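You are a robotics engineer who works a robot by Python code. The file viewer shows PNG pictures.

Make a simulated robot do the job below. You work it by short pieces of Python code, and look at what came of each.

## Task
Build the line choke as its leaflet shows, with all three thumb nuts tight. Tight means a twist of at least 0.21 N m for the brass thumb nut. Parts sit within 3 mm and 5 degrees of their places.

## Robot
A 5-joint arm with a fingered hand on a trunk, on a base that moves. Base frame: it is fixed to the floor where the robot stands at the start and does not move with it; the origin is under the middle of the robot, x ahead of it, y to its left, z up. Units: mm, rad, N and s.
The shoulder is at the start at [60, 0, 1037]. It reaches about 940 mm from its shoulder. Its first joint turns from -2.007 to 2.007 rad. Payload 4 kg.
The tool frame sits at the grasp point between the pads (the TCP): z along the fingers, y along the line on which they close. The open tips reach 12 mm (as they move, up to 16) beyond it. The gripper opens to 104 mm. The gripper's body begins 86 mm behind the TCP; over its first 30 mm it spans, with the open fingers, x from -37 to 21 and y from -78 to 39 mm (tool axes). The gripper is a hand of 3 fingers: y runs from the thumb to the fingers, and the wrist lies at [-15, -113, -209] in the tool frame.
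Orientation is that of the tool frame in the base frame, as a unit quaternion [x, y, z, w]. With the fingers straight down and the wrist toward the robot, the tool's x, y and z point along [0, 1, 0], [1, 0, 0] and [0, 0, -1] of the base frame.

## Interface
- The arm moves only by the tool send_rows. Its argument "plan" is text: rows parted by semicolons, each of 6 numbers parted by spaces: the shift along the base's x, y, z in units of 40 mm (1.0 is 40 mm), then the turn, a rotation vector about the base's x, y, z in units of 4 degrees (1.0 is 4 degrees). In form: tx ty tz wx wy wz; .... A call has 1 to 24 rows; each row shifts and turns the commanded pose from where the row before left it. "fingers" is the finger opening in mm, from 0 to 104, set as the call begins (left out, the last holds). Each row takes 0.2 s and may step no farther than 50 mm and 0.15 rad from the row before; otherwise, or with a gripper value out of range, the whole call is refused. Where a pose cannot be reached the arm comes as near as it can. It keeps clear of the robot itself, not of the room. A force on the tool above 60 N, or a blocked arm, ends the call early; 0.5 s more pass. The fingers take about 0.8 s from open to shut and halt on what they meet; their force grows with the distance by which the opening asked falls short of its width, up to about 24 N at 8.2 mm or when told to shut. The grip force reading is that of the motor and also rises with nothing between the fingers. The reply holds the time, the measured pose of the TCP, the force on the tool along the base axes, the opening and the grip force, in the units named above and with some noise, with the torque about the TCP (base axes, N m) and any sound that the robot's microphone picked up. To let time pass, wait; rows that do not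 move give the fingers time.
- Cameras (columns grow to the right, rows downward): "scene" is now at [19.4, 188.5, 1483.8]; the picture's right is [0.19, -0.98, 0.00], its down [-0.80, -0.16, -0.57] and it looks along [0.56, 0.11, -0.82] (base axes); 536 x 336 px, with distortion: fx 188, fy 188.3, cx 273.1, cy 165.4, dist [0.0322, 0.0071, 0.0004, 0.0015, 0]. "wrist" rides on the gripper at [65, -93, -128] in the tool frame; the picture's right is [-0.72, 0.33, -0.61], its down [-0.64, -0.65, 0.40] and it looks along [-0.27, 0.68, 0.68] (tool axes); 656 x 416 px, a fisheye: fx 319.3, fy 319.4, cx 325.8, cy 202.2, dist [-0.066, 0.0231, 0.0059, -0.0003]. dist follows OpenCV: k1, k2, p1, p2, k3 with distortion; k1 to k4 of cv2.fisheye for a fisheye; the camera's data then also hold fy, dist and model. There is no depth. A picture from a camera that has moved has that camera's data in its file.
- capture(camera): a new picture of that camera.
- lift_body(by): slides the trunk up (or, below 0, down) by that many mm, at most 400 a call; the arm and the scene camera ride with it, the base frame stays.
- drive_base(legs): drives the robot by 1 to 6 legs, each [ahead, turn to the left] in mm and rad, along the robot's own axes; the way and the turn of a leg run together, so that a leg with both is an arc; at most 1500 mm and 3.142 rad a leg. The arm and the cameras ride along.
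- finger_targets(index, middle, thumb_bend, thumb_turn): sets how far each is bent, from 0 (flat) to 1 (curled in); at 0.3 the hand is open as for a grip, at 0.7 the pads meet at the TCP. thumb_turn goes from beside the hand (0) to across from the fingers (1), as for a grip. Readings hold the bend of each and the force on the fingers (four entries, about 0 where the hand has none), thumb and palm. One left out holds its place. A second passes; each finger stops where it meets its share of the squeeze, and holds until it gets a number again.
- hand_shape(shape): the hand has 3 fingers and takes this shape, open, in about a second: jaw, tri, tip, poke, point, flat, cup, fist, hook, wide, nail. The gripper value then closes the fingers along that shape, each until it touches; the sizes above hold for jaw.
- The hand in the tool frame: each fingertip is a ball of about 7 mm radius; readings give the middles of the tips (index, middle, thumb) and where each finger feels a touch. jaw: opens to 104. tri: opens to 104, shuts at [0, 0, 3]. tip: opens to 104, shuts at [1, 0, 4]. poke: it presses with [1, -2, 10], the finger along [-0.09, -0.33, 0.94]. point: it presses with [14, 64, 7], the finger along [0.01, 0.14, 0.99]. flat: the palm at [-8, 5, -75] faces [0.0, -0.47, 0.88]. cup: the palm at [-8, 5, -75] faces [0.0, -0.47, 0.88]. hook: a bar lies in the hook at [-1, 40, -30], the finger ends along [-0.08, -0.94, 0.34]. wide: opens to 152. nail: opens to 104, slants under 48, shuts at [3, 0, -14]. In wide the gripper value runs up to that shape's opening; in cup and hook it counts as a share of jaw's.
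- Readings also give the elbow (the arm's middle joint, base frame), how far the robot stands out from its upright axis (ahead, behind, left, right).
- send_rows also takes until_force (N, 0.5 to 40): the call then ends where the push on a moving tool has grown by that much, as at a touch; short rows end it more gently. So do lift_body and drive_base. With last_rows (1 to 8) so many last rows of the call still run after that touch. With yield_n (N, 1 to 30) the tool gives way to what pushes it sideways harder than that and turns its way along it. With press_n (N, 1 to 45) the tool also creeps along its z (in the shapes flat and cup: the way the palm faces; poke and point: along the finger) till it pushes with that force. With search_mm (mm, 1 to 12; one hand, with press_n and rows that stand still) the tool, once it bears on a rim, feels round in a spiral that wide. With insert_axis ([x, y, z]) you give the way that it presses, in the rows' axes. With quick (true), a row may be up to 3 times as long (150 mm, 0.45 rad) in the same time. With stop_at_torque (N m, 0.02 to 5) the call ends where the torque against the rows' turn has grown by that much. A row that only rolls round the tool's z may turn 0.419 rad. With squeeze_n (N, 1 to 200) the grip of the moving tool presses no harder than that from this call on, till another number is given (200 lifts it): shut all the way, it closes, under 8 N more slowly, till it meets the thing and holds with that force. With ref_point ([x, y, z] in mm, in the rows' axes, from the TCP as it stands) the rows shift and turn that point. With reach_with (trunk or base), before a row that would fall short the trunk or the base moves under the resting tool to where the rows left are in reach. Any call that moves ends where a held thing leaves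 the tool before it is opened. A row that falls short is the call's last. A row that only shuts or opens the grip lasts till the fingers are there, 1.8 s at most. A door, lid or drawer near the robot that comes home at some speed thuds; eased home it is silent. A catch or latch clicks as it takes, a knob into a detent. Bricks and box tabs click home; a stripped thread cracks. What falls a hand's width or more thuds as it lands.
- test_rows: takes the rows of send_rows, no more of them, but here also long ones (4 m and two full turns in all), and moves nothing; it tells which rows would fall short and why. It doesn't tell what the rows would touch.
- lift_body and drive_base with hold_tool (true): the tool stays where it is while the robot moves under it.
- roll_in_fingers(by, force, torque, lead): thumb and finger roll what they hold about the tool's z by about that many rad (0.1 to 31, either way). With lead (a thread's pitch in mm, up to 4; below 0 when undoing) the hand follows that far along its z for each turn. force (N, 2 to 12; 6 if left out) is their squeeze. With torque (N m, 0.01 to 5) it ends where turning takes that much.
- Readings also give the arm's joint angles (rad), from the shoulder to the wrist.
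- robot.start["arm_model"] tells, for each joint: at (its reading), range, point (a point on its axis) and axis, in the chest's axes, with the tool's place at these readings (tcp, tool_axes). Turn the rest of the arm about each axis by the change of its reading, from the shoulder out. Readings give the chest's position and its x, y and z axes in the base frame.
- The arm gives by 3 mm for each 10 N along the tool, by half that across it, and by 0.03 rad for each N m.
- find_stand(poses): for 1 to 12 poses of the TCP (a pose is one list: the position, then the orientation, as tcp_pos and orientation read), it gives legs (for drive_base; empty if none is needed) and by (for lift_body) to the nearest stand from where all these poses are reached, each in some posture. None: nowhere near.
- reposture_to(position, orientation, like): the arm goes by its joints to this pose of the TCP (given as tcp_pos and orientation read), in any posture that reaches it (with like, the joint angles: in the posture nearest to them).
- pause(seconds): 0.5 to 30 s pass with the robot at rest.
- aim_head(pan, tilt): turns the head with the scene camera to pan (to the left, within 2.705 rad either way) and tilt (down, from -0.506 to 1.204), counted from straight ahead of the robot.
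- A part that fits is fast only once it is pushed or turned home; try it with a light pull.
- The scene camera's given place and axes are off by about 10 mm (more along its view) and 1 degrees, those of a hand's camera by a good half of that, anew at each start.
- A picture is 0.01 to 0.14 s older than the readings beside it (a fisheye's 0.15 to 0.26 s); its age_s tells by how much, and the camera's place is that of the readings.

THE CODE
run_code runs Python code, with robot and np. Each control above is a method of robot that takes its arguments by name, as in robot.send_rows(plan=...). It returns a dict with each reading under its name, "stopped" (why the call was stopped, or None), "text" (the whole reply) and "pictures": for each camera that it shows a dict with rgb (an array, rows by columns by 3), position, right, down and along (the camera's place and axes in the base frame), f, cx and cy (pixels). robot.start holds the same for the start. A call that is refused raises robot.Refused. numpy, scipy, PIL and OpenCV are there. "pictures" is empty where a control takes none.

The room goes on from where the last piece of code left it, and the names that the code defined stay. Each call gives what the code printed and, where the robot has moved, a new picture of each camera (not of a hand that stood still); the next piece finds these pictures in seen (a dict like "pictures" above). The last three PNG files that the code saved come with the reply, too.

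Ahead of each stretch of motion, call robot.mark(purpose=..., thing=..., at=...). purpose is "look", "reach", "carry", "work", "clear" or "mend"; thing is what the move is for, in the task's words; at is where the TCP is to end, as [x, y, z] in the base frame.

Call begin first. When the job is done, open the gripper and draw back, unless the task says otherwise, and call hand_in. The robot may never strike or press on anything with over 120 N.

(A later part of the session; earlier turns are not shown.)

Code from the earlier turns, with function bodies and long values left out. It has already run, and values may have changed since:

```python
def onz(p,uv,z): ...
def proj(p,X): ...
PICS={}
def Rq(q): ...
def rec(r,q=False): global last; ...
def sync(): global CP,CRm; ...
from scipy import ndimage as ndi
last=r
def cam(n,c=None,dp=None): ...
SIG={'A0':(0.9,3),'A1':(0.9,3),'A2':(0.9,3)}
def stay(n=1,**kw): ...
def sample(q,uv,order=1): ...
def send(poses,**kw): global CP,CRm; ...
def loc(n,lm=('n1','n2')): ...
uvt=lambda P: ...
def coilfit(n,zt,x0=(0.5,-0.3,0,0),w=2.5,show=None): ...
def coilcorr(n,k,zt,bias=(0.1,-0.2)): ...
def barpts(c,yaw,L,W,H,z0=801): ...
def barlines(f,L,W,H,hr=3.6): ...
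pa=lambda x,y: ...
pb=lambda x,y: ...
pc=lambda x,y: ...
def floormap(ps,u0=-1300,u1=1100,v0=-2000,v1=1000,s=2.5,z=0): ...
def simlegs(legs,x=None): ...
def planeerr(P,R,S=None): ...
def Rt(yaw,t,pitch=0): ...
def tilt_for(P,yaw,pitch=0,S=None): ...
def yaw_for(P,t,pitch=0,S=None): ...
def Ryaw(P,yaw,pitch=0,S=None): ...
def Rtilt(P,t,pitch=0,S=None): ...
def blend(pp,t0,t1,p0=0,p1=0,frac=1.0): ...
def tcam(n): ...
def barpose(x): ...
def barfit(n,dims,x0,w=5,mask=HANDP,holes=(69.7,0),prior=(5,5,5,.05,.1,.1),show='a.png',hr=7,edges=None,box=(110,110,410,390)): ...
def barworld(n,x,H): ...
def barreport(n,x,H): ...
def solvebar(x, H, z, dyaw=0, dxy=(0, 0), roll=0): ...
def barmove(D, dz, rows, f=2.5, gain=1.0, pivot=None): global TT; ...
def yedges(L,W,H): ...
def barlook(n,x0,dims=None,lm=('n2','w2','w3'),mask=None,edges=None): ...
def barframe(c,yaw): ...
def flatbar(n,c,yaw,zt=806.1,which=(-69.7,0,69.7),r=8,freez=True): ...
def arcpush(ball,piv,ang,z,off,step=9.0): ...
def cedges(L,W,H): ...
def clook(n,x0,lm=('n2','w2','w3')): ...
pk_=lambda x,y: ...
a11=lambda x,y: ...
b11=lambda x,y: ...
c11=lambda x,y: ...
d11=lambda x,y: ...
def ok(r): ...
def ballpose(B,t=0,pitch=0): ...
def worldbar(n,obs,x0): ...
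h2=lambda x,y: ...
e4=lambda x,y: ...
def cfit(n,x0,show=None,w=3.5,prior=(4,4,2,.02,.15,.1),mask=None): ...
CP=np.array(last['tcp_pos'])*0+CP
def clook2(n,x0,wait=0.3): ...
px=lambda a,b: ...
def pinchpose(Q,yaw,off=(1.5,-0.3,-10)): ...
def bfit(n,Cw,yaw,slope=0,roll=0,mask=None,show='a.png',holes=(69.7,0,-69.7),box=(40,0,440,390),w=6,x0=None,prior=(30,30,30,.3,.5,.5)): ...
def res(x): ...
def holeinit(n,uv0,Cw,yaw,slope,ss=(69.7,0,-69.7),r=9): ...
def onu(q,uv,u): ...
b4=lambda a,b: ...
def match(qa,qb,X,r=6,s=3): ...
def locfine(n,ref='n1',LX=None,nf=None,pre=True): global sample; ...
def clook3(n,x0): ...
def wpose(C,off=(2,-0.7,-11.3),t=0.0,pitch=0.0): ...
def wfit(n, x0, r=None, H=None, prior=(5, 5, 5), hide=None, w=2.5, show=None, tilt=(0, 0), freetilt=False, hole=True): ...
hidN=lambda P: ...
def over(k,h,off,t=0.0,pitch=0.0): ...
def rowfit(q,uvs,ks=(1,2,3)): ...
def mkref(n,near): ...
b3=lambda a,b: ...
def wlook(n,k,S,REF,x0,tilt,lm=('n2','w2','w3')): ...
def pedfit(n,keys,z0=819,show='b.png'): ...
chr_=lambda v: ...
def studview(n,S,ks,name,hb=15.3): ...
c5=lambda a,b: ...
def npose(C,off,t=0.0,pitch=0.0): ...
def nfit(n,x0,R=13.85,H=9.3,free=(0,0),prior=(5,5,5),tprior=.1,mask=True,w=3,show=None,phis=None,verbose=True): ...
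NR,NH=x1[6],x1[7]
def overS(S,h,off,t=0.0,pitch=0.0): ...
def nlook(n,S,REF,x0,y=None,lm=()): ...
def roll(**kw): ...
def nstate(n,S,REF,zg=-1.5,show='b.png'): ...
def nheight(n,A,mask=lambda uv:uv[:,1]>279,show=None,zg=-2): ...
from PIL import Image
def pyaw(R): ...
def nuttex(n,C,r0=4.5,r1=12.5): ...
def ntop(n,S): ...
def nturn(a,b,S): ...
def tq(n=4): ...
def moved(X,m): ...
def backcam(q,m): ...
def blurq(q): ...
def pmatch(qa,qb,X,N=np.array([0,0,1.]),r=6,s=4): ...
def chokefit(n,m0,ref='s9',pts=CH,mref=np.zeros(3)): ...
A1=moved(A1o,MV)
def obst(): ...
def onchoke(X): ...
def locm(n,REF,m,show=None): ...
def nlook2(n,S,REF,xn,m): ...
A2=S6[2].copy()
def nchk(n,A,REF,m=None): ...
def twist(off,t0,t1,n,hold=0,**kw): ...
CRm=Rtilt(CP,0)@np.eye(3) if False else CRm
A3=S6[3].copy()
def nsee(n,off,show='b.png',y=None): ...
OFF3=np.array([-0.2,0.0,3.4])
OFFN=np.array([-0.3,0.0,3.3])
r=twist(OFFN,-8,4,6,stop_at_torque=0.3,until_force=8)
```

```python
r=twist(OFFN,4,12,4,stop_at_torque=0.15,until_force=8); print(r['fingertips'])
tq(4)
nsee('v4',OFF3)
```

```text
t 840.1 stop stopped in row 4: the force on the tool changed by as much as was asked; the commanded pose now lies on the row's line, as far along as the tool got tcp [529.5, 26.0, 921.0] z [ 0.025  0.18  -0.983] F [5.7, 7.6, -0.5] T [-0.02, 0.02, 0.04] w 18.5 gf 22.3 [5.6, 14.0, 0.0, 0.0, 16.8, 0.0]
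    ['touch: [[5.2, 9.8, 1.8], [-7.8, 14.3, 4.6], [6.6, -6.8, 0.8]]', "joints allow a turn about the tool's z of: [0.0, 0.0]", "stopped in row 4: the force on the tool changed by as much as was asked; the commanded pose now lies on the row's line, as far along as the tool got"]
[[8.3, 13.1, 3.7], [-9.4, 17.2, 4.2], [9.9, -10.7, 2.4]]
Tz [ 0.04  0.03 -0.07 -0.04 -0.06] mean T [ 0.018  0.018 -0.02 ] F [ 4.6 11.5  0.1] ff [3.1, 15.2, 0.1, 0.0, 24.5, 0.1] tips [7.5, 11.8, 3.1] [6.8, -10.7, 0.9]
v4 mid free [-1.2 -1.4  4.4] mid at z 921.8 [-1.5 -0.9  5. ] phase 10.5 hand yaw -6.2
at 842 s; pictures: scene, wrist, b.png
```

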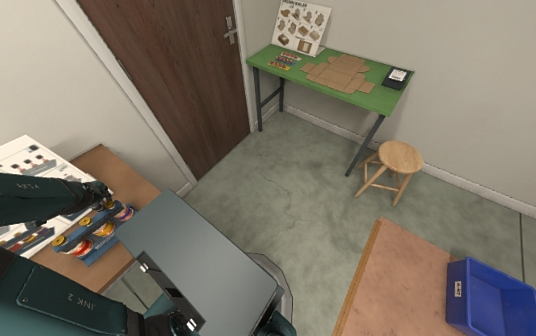

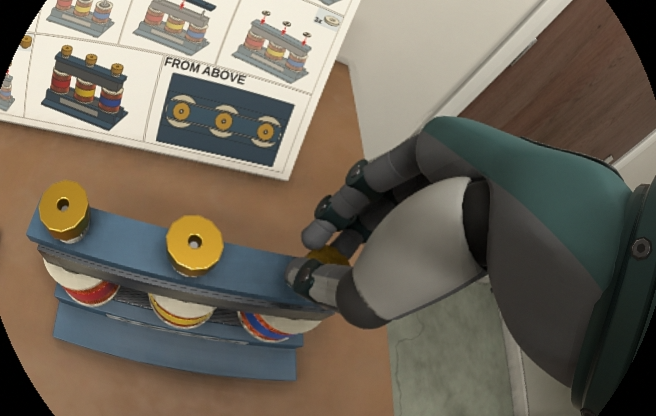

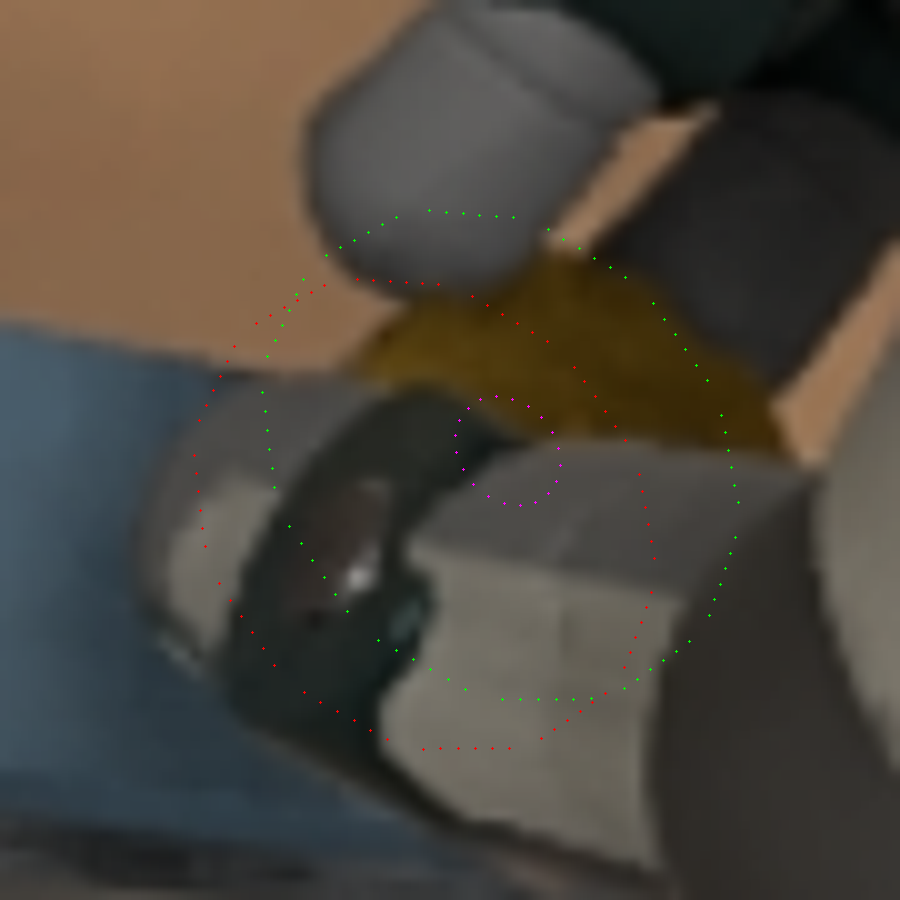

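```python
robot.mark(purpose='mend',thing='brass thumb nut',at=CP.tolist())
r=stay(4,fingers=38,squeeze_n=14); print(r['fingertips'])
nsee('v5',(-4,-1,3))
SIG['v5']=(1.5,4.0); loc('v5',()); print(uvt(cam('v5')['P']))
q=cam('v5')
for k,A in ((1,A1),(2,A2),(3,A3)):
    x1,N1=nfit('v5',q['R'].T@(np.r_[A[:2],921.7]-q['P']),NR,NH,prior=(3,3,3),tprior=.002,mask=False if k<3 else (lambda uv:uv[:,1]>286),verbose=False,w=4); C1=q['P']+q['R']@x1[:3]; print('nut',k,uvt(C1),uvt(onz(q,proj(q,C1),921.7)))
Image.fromarray(PICS['v5']['rgb'][190:330,250:400]).resize((1050,980),Image.LANCZOS).save('c.png')
```

```text
t 845.4 stop None tcp [529.3, 25.6, 921.3] z [ 0.015  0.18  -0.984] F [-0.6, 0.2, -0.2] T [0.0, 0.0, 0.03] w 39.2 gf 0.0 [0.1, 0.0, 0.1, 0.1, 0.0, 0.1]
    ['mean force: [0.05, 1.79, 1.82]', "joints allow a turn about the tool's z of: [0.0, 0.0]"]
[[8.8, 27.4, 4.1], [-9.1, 25.6, 3.9], [0.0, -27.8, 3.2]]
v5 mid free [-5.  -0.5  4.6] mid at z 921.8 [-4.7 -0.9  4. ] phase 21.5 hand yaw -6.2
v5 44 dp [-0.344  1.069  0.547  1.851 -0.27   0.097] rms 0.09555416418206228
[ 510.1 -144.9  922.6]
nut 1 [509.8  -9.5 921.5] [509.7  -9.7 921.7]
nut 2 [507.9 -79.  924.5] [509.2 -79.1 921.7]
nut 3 [ 507.6 -147.9  922.3] [ 507.9 -148.3  921.7]
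at 845 s; pictures: scene, wrist, b.png, c.png
```

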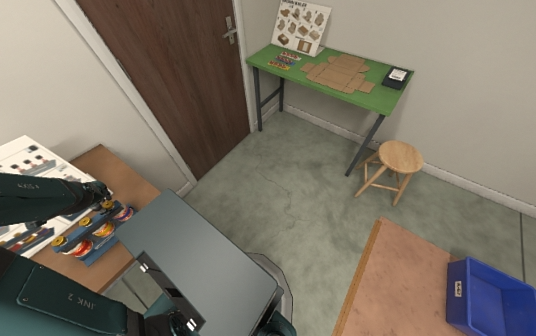

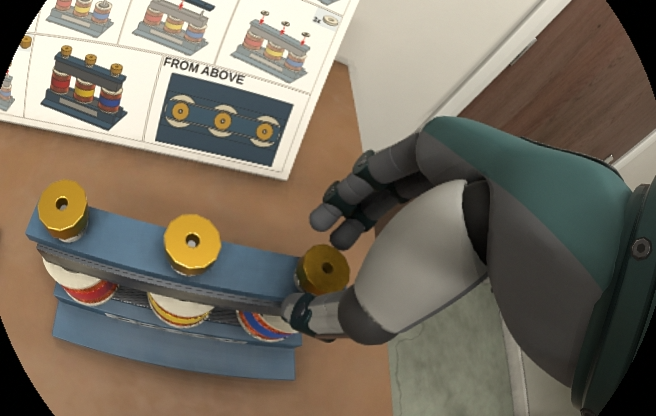

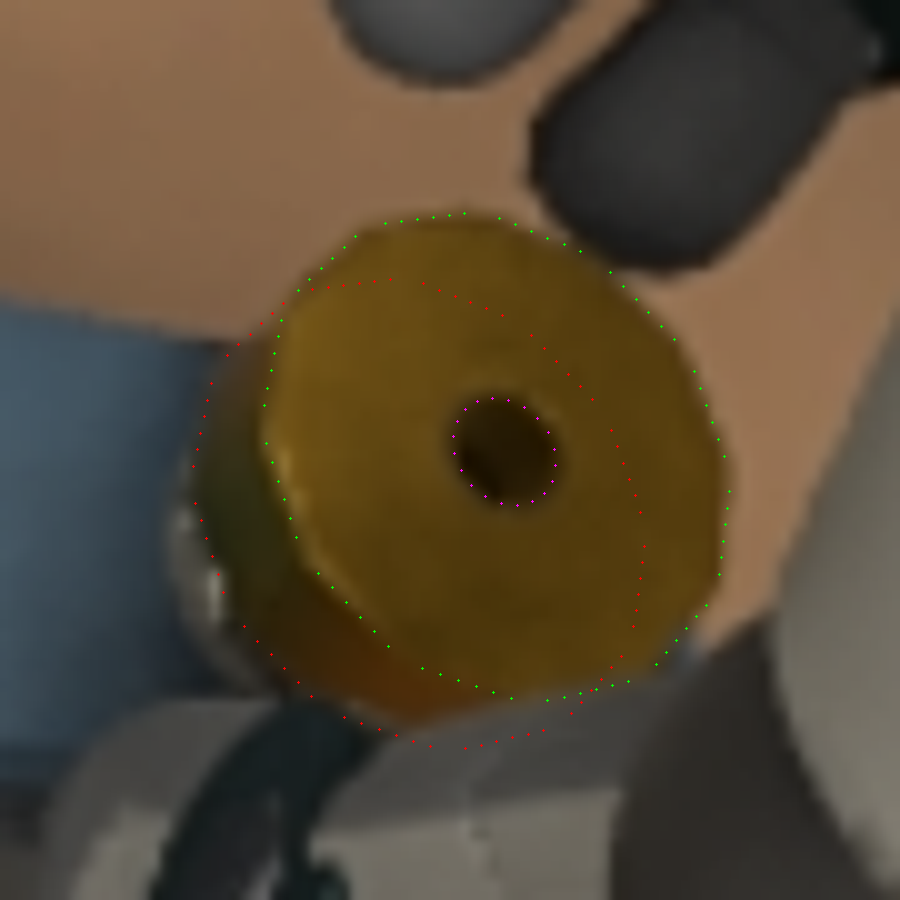

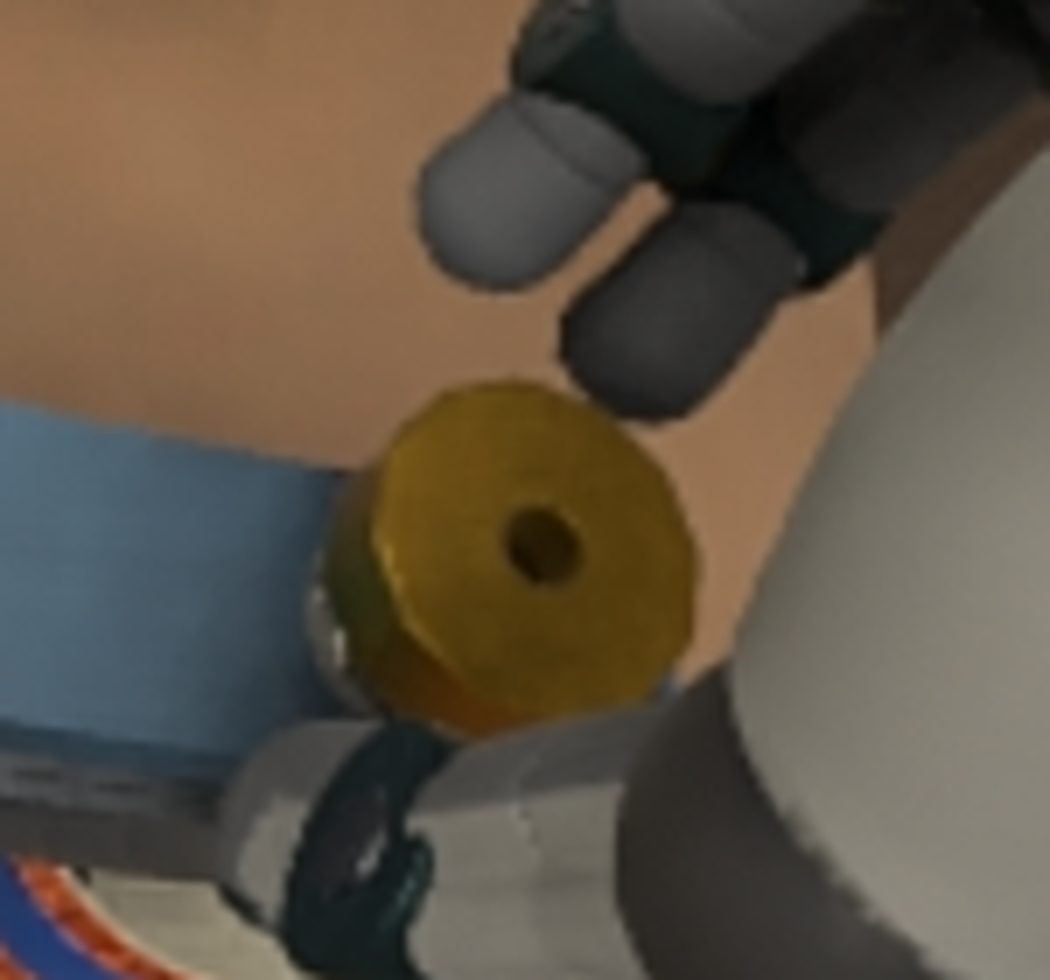

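```python
sync()
def tnow(R): return np.degrees(np.arcsin(R[2,0]))
print(tnow(CRm))
Cm3=CP+CRm@np.array([-4.8,-0.7,4.3]); print(uvt(Cm3))
OFFG=np.array([0.6,0.0,3.0])
robot.mark(purpose='work',thing='brass thumb nut',at=CP.tolist())
o0=np.array([-4.8,-0.7,4.3]); ts=[7,2,-3,-7,-10,-10,-10]; al=[.4,.8,1,1,1,1,1]
ok(send([npose(Cm3,o0+(OFFG-o0)*a,np.radians(t)) for t,a in zip(ts,al)],fingers=34))
print(tnow(Rq(last['orientation'])),last['fingertips'])
nsee('v6',OFFG)
```

```text
10.384038536684074
[ 507.1 -149.4  916.2]
Traceback (most recent call last):
  File "code340", line 8, in <module>
    ok(send([npose(Cm3,o0+(OFFG-o0)*a,np.radians(t)) for t,a in zip(ts,al)],fingers=34))
       ~~~~^^^^^^^^^^^^^^^^^^^^^^^^^^^^^^^^^^^^^^^^^^^^^^^^^^^^^^^^^^^^^^^^^^^^^^^^^^^^
  File "code32", line 5, in send
    r=robot.send_rows(plan=mkrows(poses),**kw); rec(r)
Refused: row 3 steps farther than a row can; nothing moved
at 845 s; pictures: scene, wrist
```

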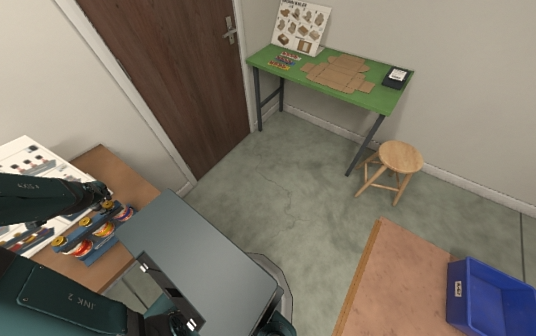

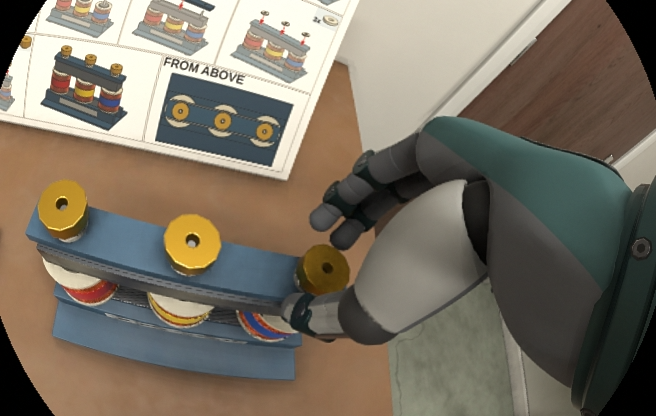

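```python
ts=[7.5,3.5,-0.5,-4.5,-8,-10,-10,-10]; al=[.4,.8,1,1,1,1,1,1]
ok(send([npose(Cm3,o0+(OFFG-o0)*a,np.radians(t)) for t,a in zip(ts,al)],fingers=34))
print(tnow(Rq(last['orientation'])),last['fingertips'])
nsee('v6',OFFG)
```

```text
t 847.1 stop None tcp [527.0, 20.8, 918.0] z [ 0.067 -0.161 -0.985] F [0.5, 0.3, 0.0] T [0.01, -0.02, -0.01] w 33.5 gf 0.1 [0.0, 0.1, 0.0, 0.0, 0.0, 0.0]
    ['mean force: [0.39, 0.18, -0.33]', "joints allow a turn about the tool's z of: [0.0, 0.0]"]
-10.028516523733488 [[10.2, 24.0, 4.1], [-10.0, 24.7, 2.5], [0.1, -24.0, 2.9]]
v6 mid free [ 2.3  0.3 -1. ] mid at z 921.8 [1.2 1.9 1.1] phase 28.0 hand yaw 22.2
at 847 s; pictures: scene, wrist, b.png
```

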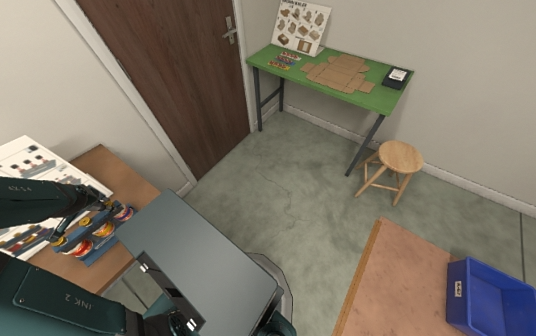

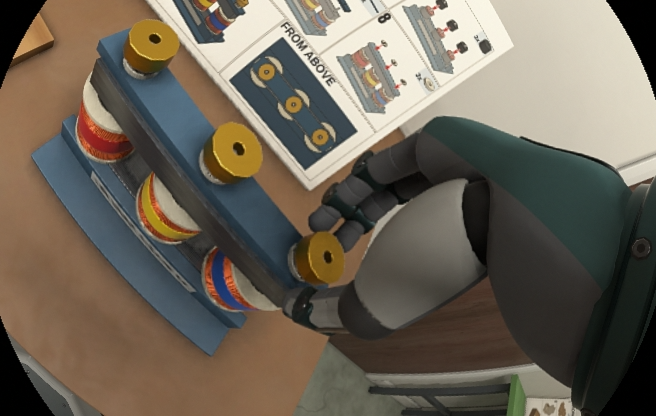

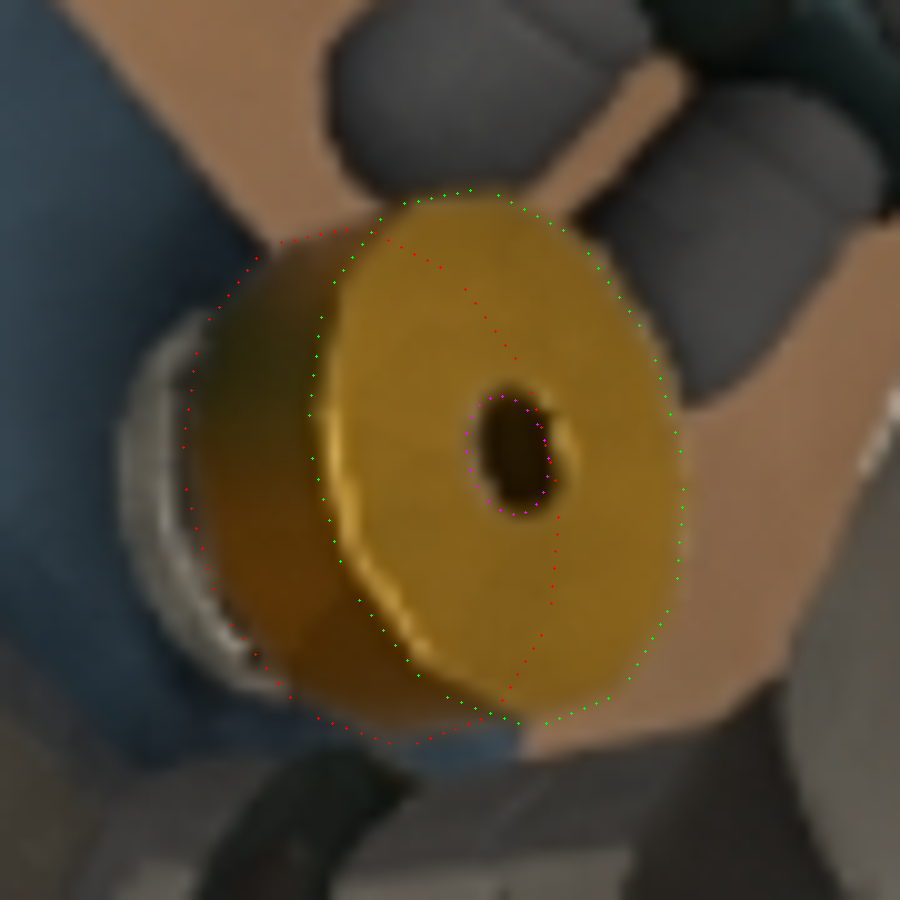

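```python
print(CP)
P=CP+CRm@np.array([0.6,2.0,-2.0]); R=Rtilt(P,np.radians(-10))
ok(send([(P,R)]*3))
nsee('v7',OFFG)
```

```text
[528.192  21.687 919.267]
t 847.8 stop None tcp [529.0, 23.3, 919.5] z [ 0.069 -0.157 -0.985] F [-1.4, -0.7, -1.0] T [0.01, -0.02, 0.0] w 33.5 gf 0.1 [0.1, 0.1, 0.0, 0.1, 0.0, 0.1]
    ['mean force: [-0.15, 0.24, -0.42]', "joints allow a turn about the tool's z of: [0.0, 0.0]"]
v7 mid free [ 0.9 -0.9  1. ] mid at z 921.8 [0.  0.4 2.7] phase 8.7 hand yaw 22.1
at 848 s; pictures: scene, wrist, b.png
```

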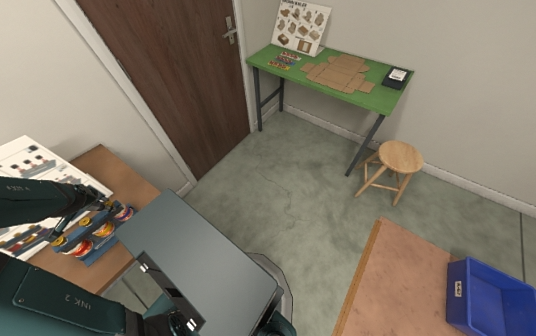

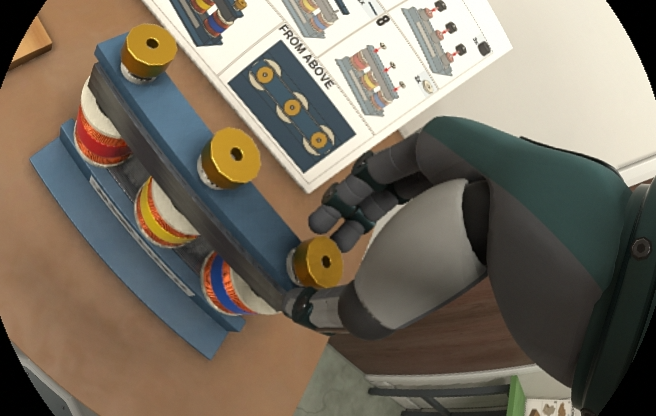

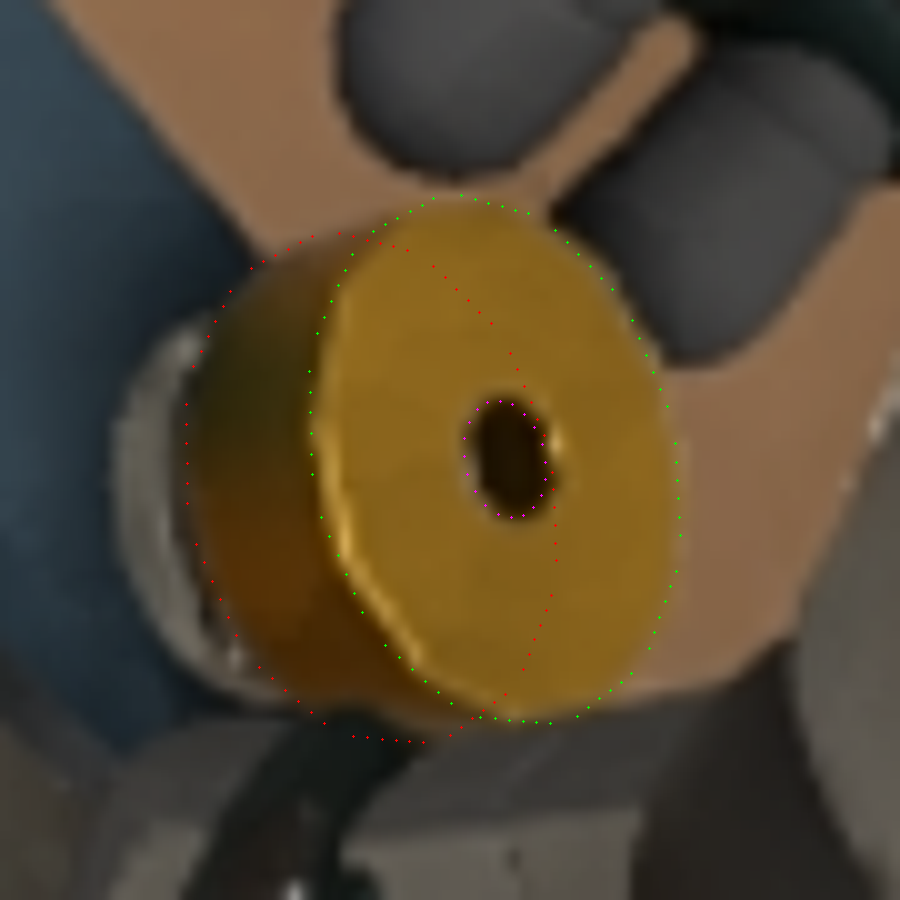

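```python
P=CP+CRm@np.array([-0.5,0,0]); R=Rtilt(P,np.radians(-10))
r=ok(send([(P,R)]*5,fingers=11,squeeze_n=21)); print(r['fingertips'])
OFFN=np.array([0.3,0.2,3.0])
if np.linalg.norm(r['ft_force'])<3.5:
    r=twist(OFFN,-10,1,6,stop_at_torque=0.25,until_force=5); print(r['fingertips'])
    tq(3)
nsee('v8',OFFG)
```

```text
t 849.8 stop None tcp [528.6, 22.7, 919.8] z [ 0.067 -0.158 -0.985] F [-0.8, 0.2, 0.5] T [0.02, -0.03, 0.01] w 23.9 gf 14.7 [4.5, 6.0, 0.1, 0.0, 10.8, 0.0]
    ['mean force: [-0.55, 0.93, 0.24]', 'touch: [[6.8, 14.2, 3.3], [-7.9, 13.5, 3.1], [-1.0, -12.1, 2.1]]', "joints allow a turn about the tool's z of: [0.0, 0.0]"]
[[9.2, 17.9, 3.5], [-8.4, 18.6, 2.7], [0.9, -17.5, 1.6]]
t 852.0 stop None tcp [528.9, 23.1, 920.3] z [-0.001  0.017 -1.   ] F [-0.7, 1.9, 0.0] T [-0.01, 0.01, 0.15] w 20.9 gf 20.8 [9.4, 9.2, 0.0, 0.0, 17.1, 0.1]
    ['touch: [[5.8, 12.6, 4.3], [-5.8, 14.9, 3.2], [-2.1, -11.5, 1.9]]', "joints allow a turn about the tool's z of: [0.0, 0.0]"]
[[8.7, 17.0, 4.3], [-8.4, 18.6, 2.7], [-1.6, -15.2, 2.4]]
Tz [0.15 0.17 0.12 0.17] mean T [-0.012 -0.008  0.152] F [-1.2  0.6 -0.4] ff [8.7, 9.5, 0.0, 0.0, 17.6, 0.0] tips [8.7, 17.0, 4.3] [-1.4, -15.9, 1.7]
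v8 mid free [-0.3 -0.4  2.5] mid at z 921.8 [-0.6  0.2  3.2] phase 15.4 hand yaw 6.7
at 854 s; pictures: scene, wrist, b.png
```

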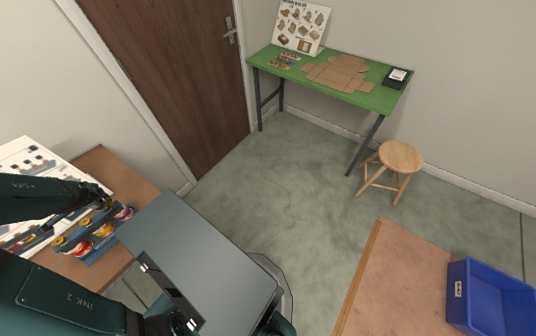

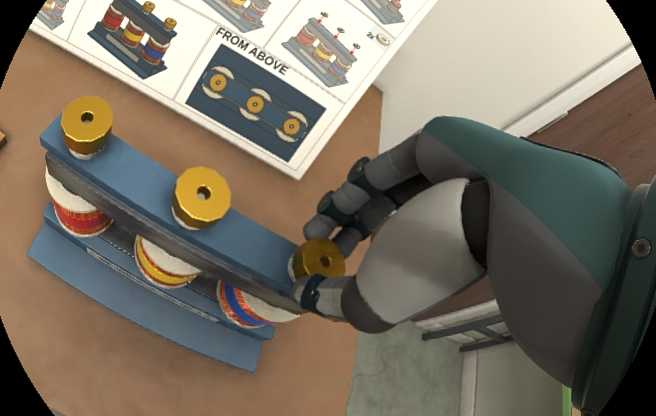

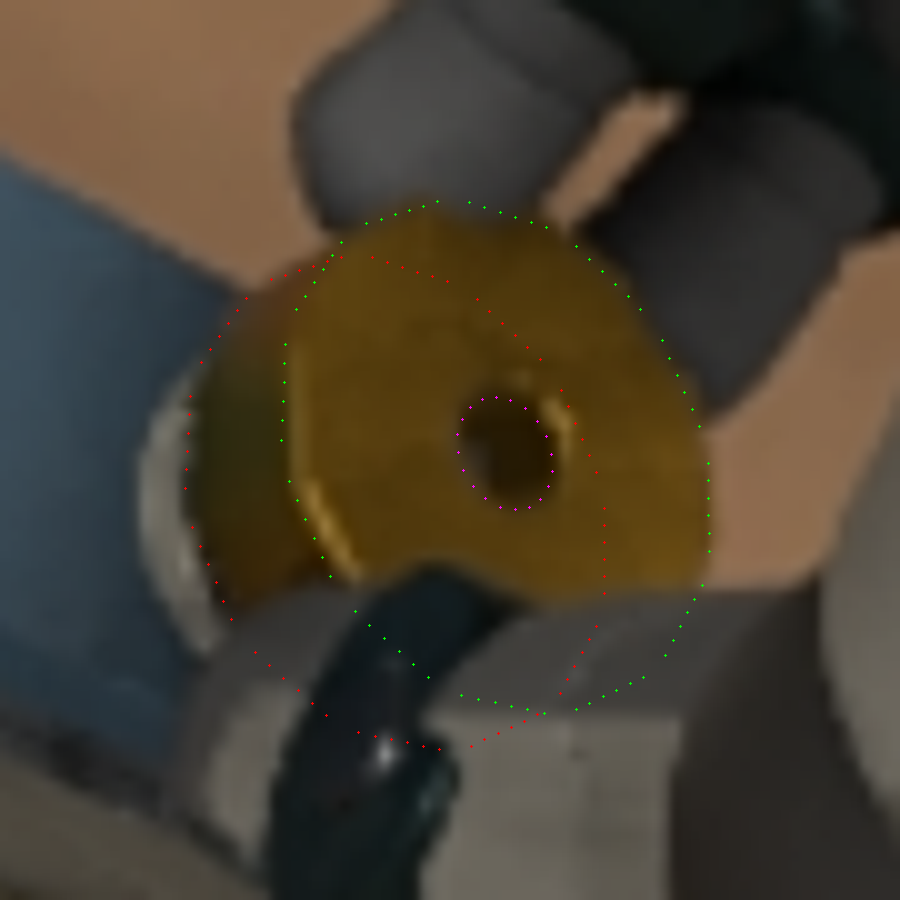

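```python
def nphase(n,A,show=False,verbose=True):
    q=cam(n); c=q['R'].T@(np.r_[A[:2],921.8]-q['P'])
    x,N=nfit(n,c,NR,NH,prior=(3,3,3),tprior=.002,mask=lambda uv:(uv[:,1]>279)&(uv[:,0]>280),w=4,verbose=False); C=q['P']+q['R']@x[:3]
    th=np.radians(np.arange(0,360,1.5)); rr=np.arange(11.0,16.5,.1)
    X=C+np.stack([rr[:,None]*np.cos(th),rr[:,None]*np.sin(th),0*rr[:,None]*th],-1)
    uv=proj(q,X.reshape(-1,3)).reshape(len(rr),len(th),2); v=sample(q,uv,3)
    view=np.arctan2(*(q['position']-C)[1::-1]); near=np.cos(th-view)
    brass=lambda v:(v[...,0]>2.0*v[...,2])
    inner=brass(v[:8]).all(0); outer=v[-12:].mean(0)
    table=(outer[:,0]>120)&(outer[:,0]>1.45*outer[:,2])&(outer[:,2]>55)
    segs=[]
    # far side: edge against the table, in the blue channel
    g=ndi.gaussian_filter1d(v[...,2],2.5,axis=0,order=1,mode='nearest'); okf=inner&table&(near<0.1); okf=ndi.binary_erosion(np.r_[okf,okf],iterations=2)[120:360]; okf=np.r_[okf[120:],okf[:120]]
    def pk(g):
        j=np.clip(g[8:-8].argmax(0)+8,1,len(rr)-2); i=np.arange(g.shape[1]); a,b,c=g[j-1,i],g[j,i],g[j+1,i]; return rr[j]+.1*np.clip((a-c)/2/(a-2*b+c-1e-9),-1,1),b
    rf,_=pk(g); segs.append((okf,rf))
    # near side: bright bevel
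    g=-ndi.gaussian_filter1d(v[...,0]+v[...,1],3.5,axis=0,order=2,mode='nearest'); rn,sn=pk(g); okn=brass(v[:35]).all(0)&(near>0.15)&(sn>0.35); segs.append((okn,rn))
    out=[]
    phs=np.arange(0,30,.5)
    for okk,r in segs:
        if okk.sum()<18: out.append(np.zeros(len(phs))); continue
        t=th[okk]; y=r[okk]; B=np.c_[np.ones(len(t)),np.cos(t),np.sin(t)]; cs=[]
        for ph in phs:
            m=13.4/np.cos(((t-np.radians(ph))%(np.pi/6))-np.pi/12); m=(m-13.55)*.75; w=np.ones(len(t))
            for it in range(4):
                b=np.linalg.lstsq(B*w[:,None],(y-m)*w,rcond=None)[0]; e=y-m-B@b; w=1/np.sqrt(1+(e/.12)**2)
            cs.append(np.log(1+(e/.12)**2).sum())
        out.append(np.array(cs))
    tot=out[0]+out[1]; ph=phs[tot.argmin()]
    if verbose: print(n,'phase %.1f'%ph,'far',okf.sum(),phs[out[0].argmin()],'%.0f'%np.ptp(out[0]),'near',okn.sum(),phs[out[1].argmin()],'%.0f'%np.ptp(out[1]),'hand yaw %.1f'%pyaw(q['R']))
    return ph,v
ims=[]
for n in ('u8','u9','u10','u11','u12','v1','v2','v3','v5','v6','v7','v8'):
    ph,v=nphase(n,A3); ims.append(v[::-1])
Image.fromarray(np.clip(np.vstack(ims)*1.4,0,255).astype(np.uint8)).resize((1440,1000),Image.LANCZOS).save('a.png')
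```

```text
u8 phase 26.0 far 46 28.0 18 near 40 24.0 11 hand yaw 8.0
u9 phase 29.0 far 61 29.0 33 near 63 0.5 19 hand yaw 22.0
u10 phase 3.5 far 39 3.5 25 near 53 3.0 9 hand yaw 21.9
u11 phase 25.0 far 49 25.5 27 near 42 15.0 19 hand yaw 3.8
u12 phase 27.5 far 53 27.5 32 near 29 29.0 22 hand yaw -12.5
v1 phase 28.0 far 57 28.0 44 near 77 29.0 33 hand yaw 19.2
v2 phase 29.5 far 17 0.0 0 near 51 29.5 27 hand yaw 19.2
v3 phase 8.5 far 23 9.5 7 near 38 7.5 17 hand yaw 2.7
v5 phase 24.0 far 77 23.5 44 near 52 24.0 40 hand yaw -6.2
v6 phase 23.0 far 45 0.5 28 near 78 22.0 28 hand yaw 22.2
v7 phase 25.0 far 42 29.0 27 near 81 24.5 44 hand yaw 22.1
v8 phase 14.5 far 19 14.0 7 near 41 15.0 17 hand yaw 6.7
at 854 s; pictures: a.png
```

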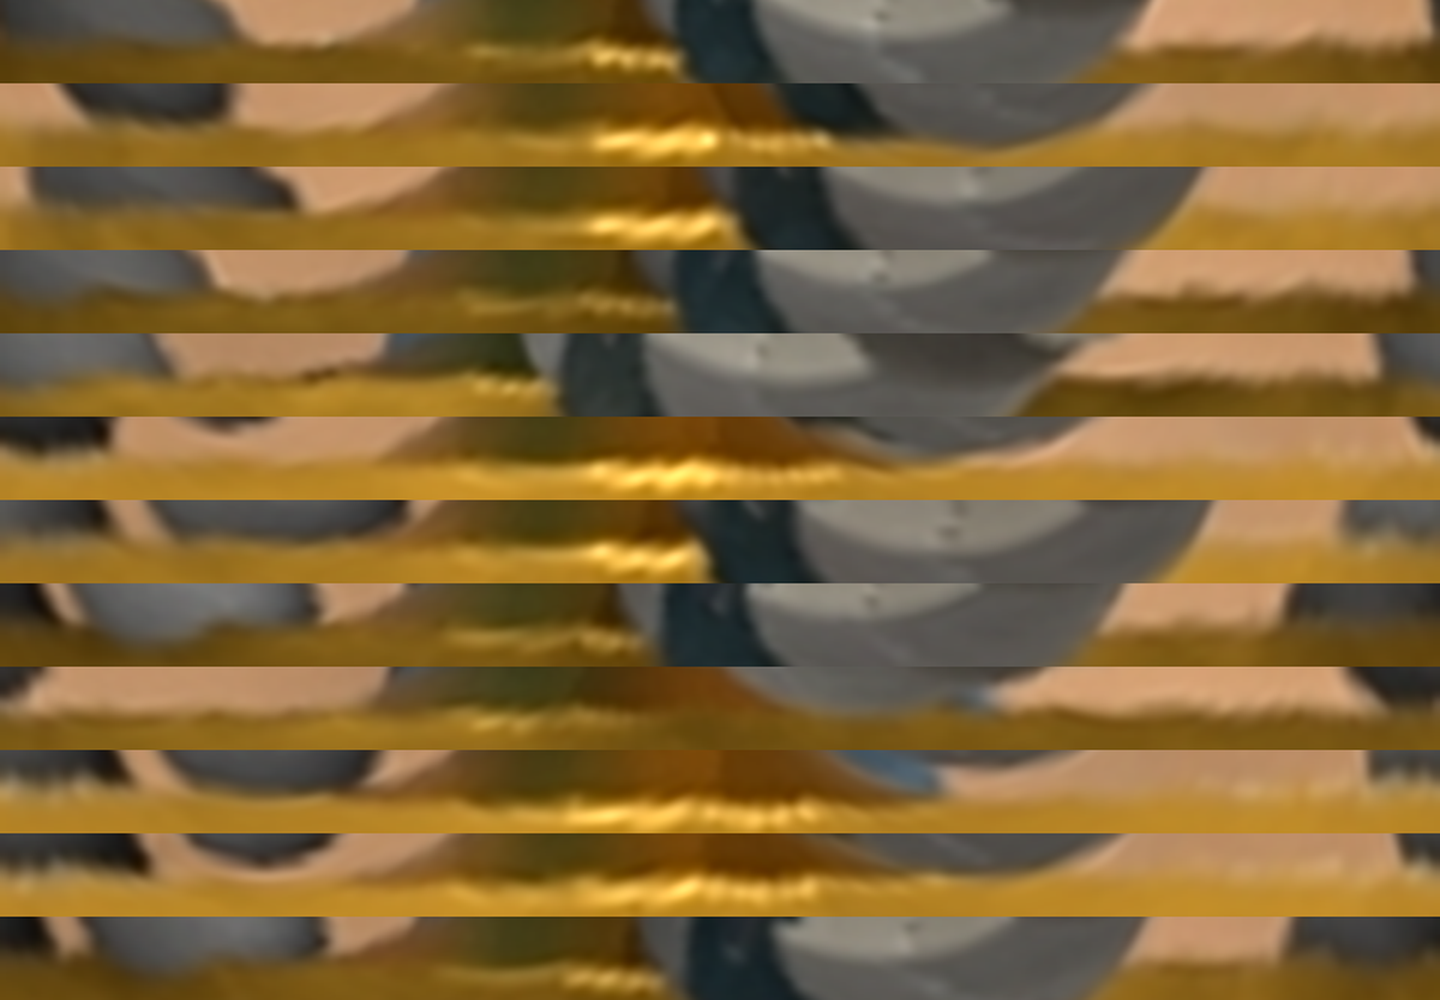

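```python
r=twist(OFFN,1,4,2,stop_at_torque=0.15,until_force=4); print(r['fingertips'])
tq(3)
nsee('v9',OFFG)
```

```text
t 854.2 stop None tcp [527.6, 23.5, 920.9] z [ 0.001  0.065 -0.998] F [-2.6, 1.3, 0.2] T [-0.04, -0.04, 0.24] w 19.9 gf 20.7 [9.6, 9.1, 0.0, 0.0, 18.5, 0.0]
    ['touch: [[6.2, 13.1, 2.6], [-6.7, 14.2, 3.8], [-0.5, -12.3, 2.4]]', "joints allow a turn about the tool's z of: [0.0, 0.0]"]
[[8.6, 15.3, 4.6], [-8.6, 17.1, 4.2], [-1.0, -16.5, 2.9]]
Tz [0.24 0.23 0.21 0.2 ] mean T [-0.018 -0.02   0.22 ] F [-1.4  0.7 -0.1] ff [10.2, 10.2, 0.1, 0.0, 18.7, 0.0] tips [8.6, 15.3, 4.6] [-1.0, -16.5, 2.9]
v9 mid free [-0.7 -0.2  2.7] mid at z 921.8 [-0.9  0.1  3.2] phase 22.9 hand yaw 2.6
at 856 s; pictures: scene, wrist, b.png
```

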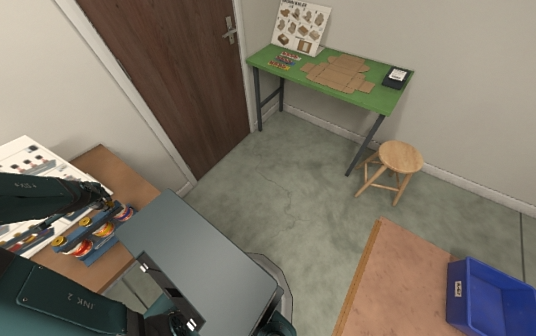

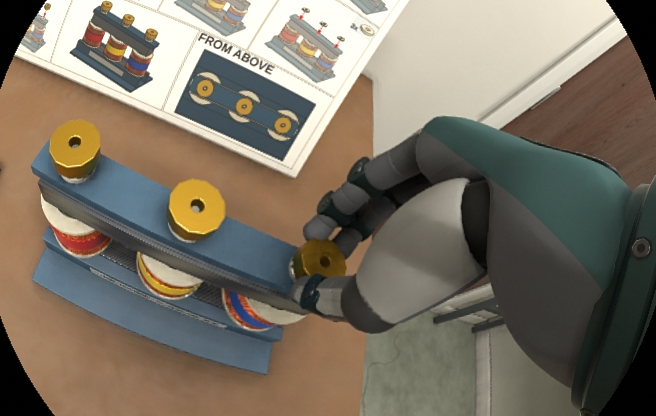

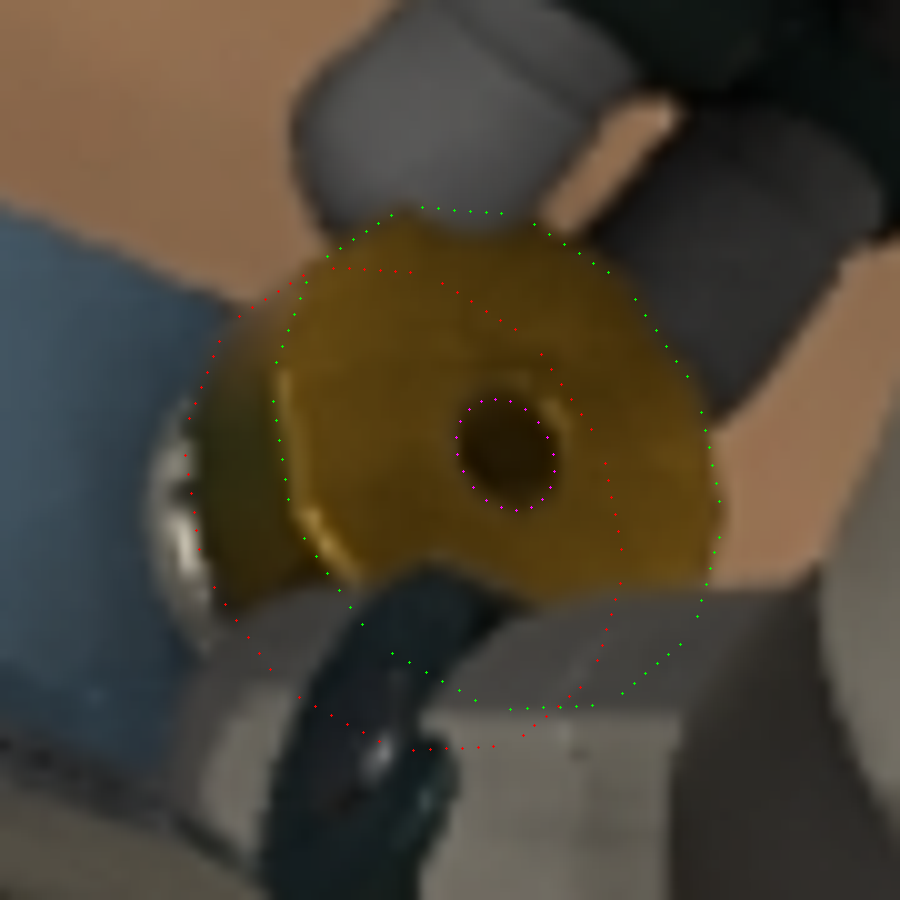

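```python
r=twist(OFFN,4,6.3,2,stop_at_torque=0.15,until_force=4); print(r['fingertips'])
tq(3)
nsee('v10',OFFG)
```

```text
t 856.5 stop None tcp [527.7, 23.5, 921.0] z [ 0.001  0.104 -0.995] F [-2.0, 1.0, -0.8] T [-0.01, 0.02, 0.26] w 19.8 gf 20.8 [10.7, 9.5, 0.0, 0.1, 19.4, 0.0]
    ['touch: [[6.3, 12.8, 3.5], [-8.2, 13.8, 3.8], [0.2, -11.4, 3.0]]', "joints allow a turn about the tool's z of: [0.0, 0.0]"]
[[9.6, 15.7, 2.8], [-8.6, 17.1, 4.2], [-1.0, -16.5, 2.9]]
Tz [0.26 0.24 0.25 0.26] mean T [-0.03   0.022  0.252] F [-2.8  0.8 -0.6] ff [10.7, 9.4, 0.0, 0.0, 20.9, 0.1] tips [9.6, 15.7, 2.8] [-1.0, -16.5, 2.9]
v10 mid free [-0.5 -0.2  2.8] mid at z 921.8 [-0.9  0.5  3.7] phase 21.3 hand yaw -0.7
at 858 s; pictures: scene, wrist, b.png
```

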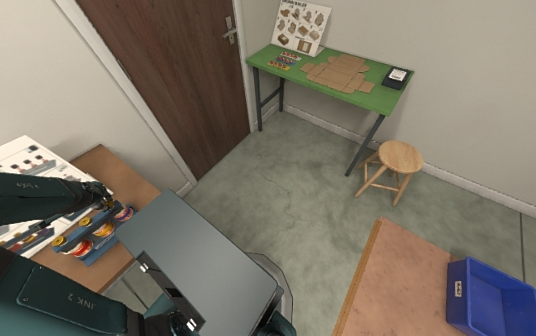

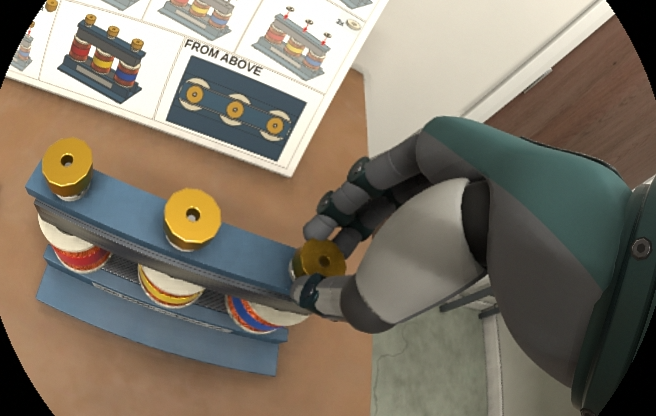

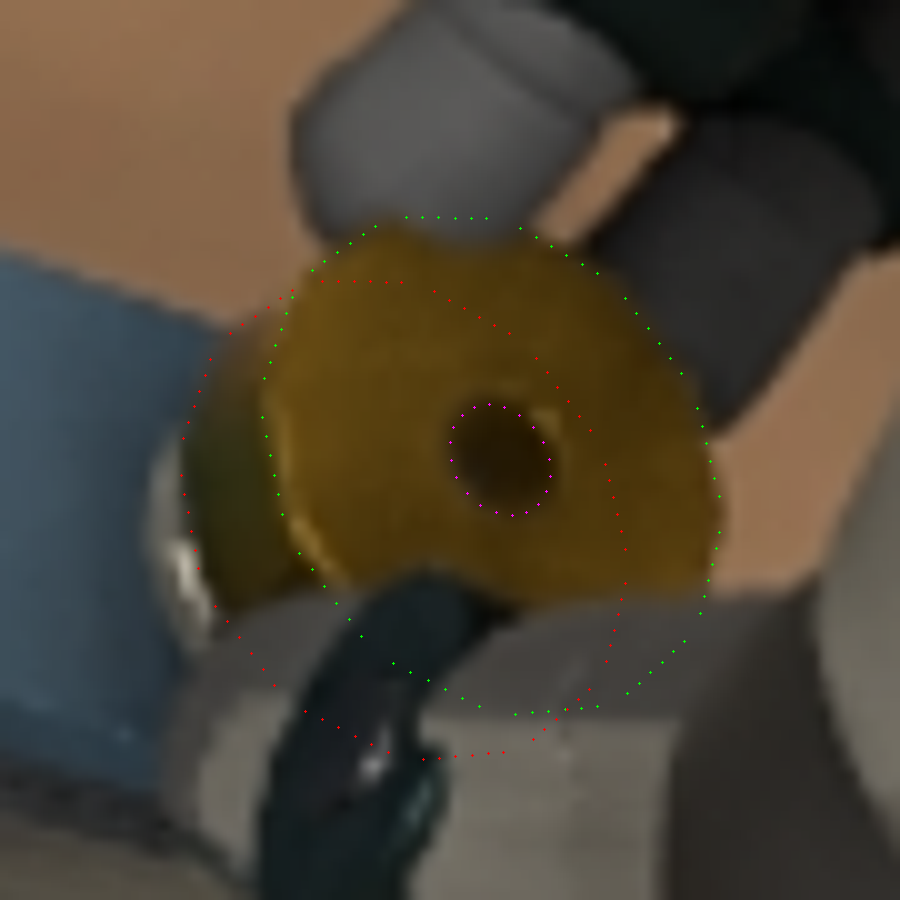

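```python
r=twist(OFFN,6.3,8.0,2,stop_at_torque=0.12,until_force=3.5); print(r['fingertips'])
if r['stopped'] or r['fingertips'][2][0]>3: stay(3,fingers=36)
else: tq(3)
nsee('v11',OFFG)
```

```text
t 859.1 stop None tcp [527.4, 23.0, 920.7] z [ 0.01   0.134 -0.991] F [-1.1, 2.2, 0.3] T [-0.05, -0.02, 0.28] w 20.4 gf 21.4 [11.9, 10.5, 0.1, 0.0, 20.4, 0.1]
    ['touch: [[6.1, 13.3, 2.6], [-6.9, 14.1, 3.7], [0.5, -12.1, 3.0]]', "joints allow a turn about the tool's z of: [0.0, 0.0]"]
[[9.0, 17.0, 4.2], [-8.6, 17.1, 4.2], [-0.5, -16.0, 2.3]]
Tz [0.28 0.27 0.31 0.25] mean T [-0.04  -0.035  0.278] F [-1.2  2.4 -0.2] ff [12.0, 10.2, 0.0, 0.1, 20.4, 0.0] tips [9.0, 17.0, 4.2] [-0.5, -16.0, 2.3]
v11 mid free [-0.3  0.7  3.1] mid at z 921.8 [-0.8  1.5  4.1] phase 20.0 hand yaw -2.8
at 861 s; pictures: scene, wrist, b.png
```

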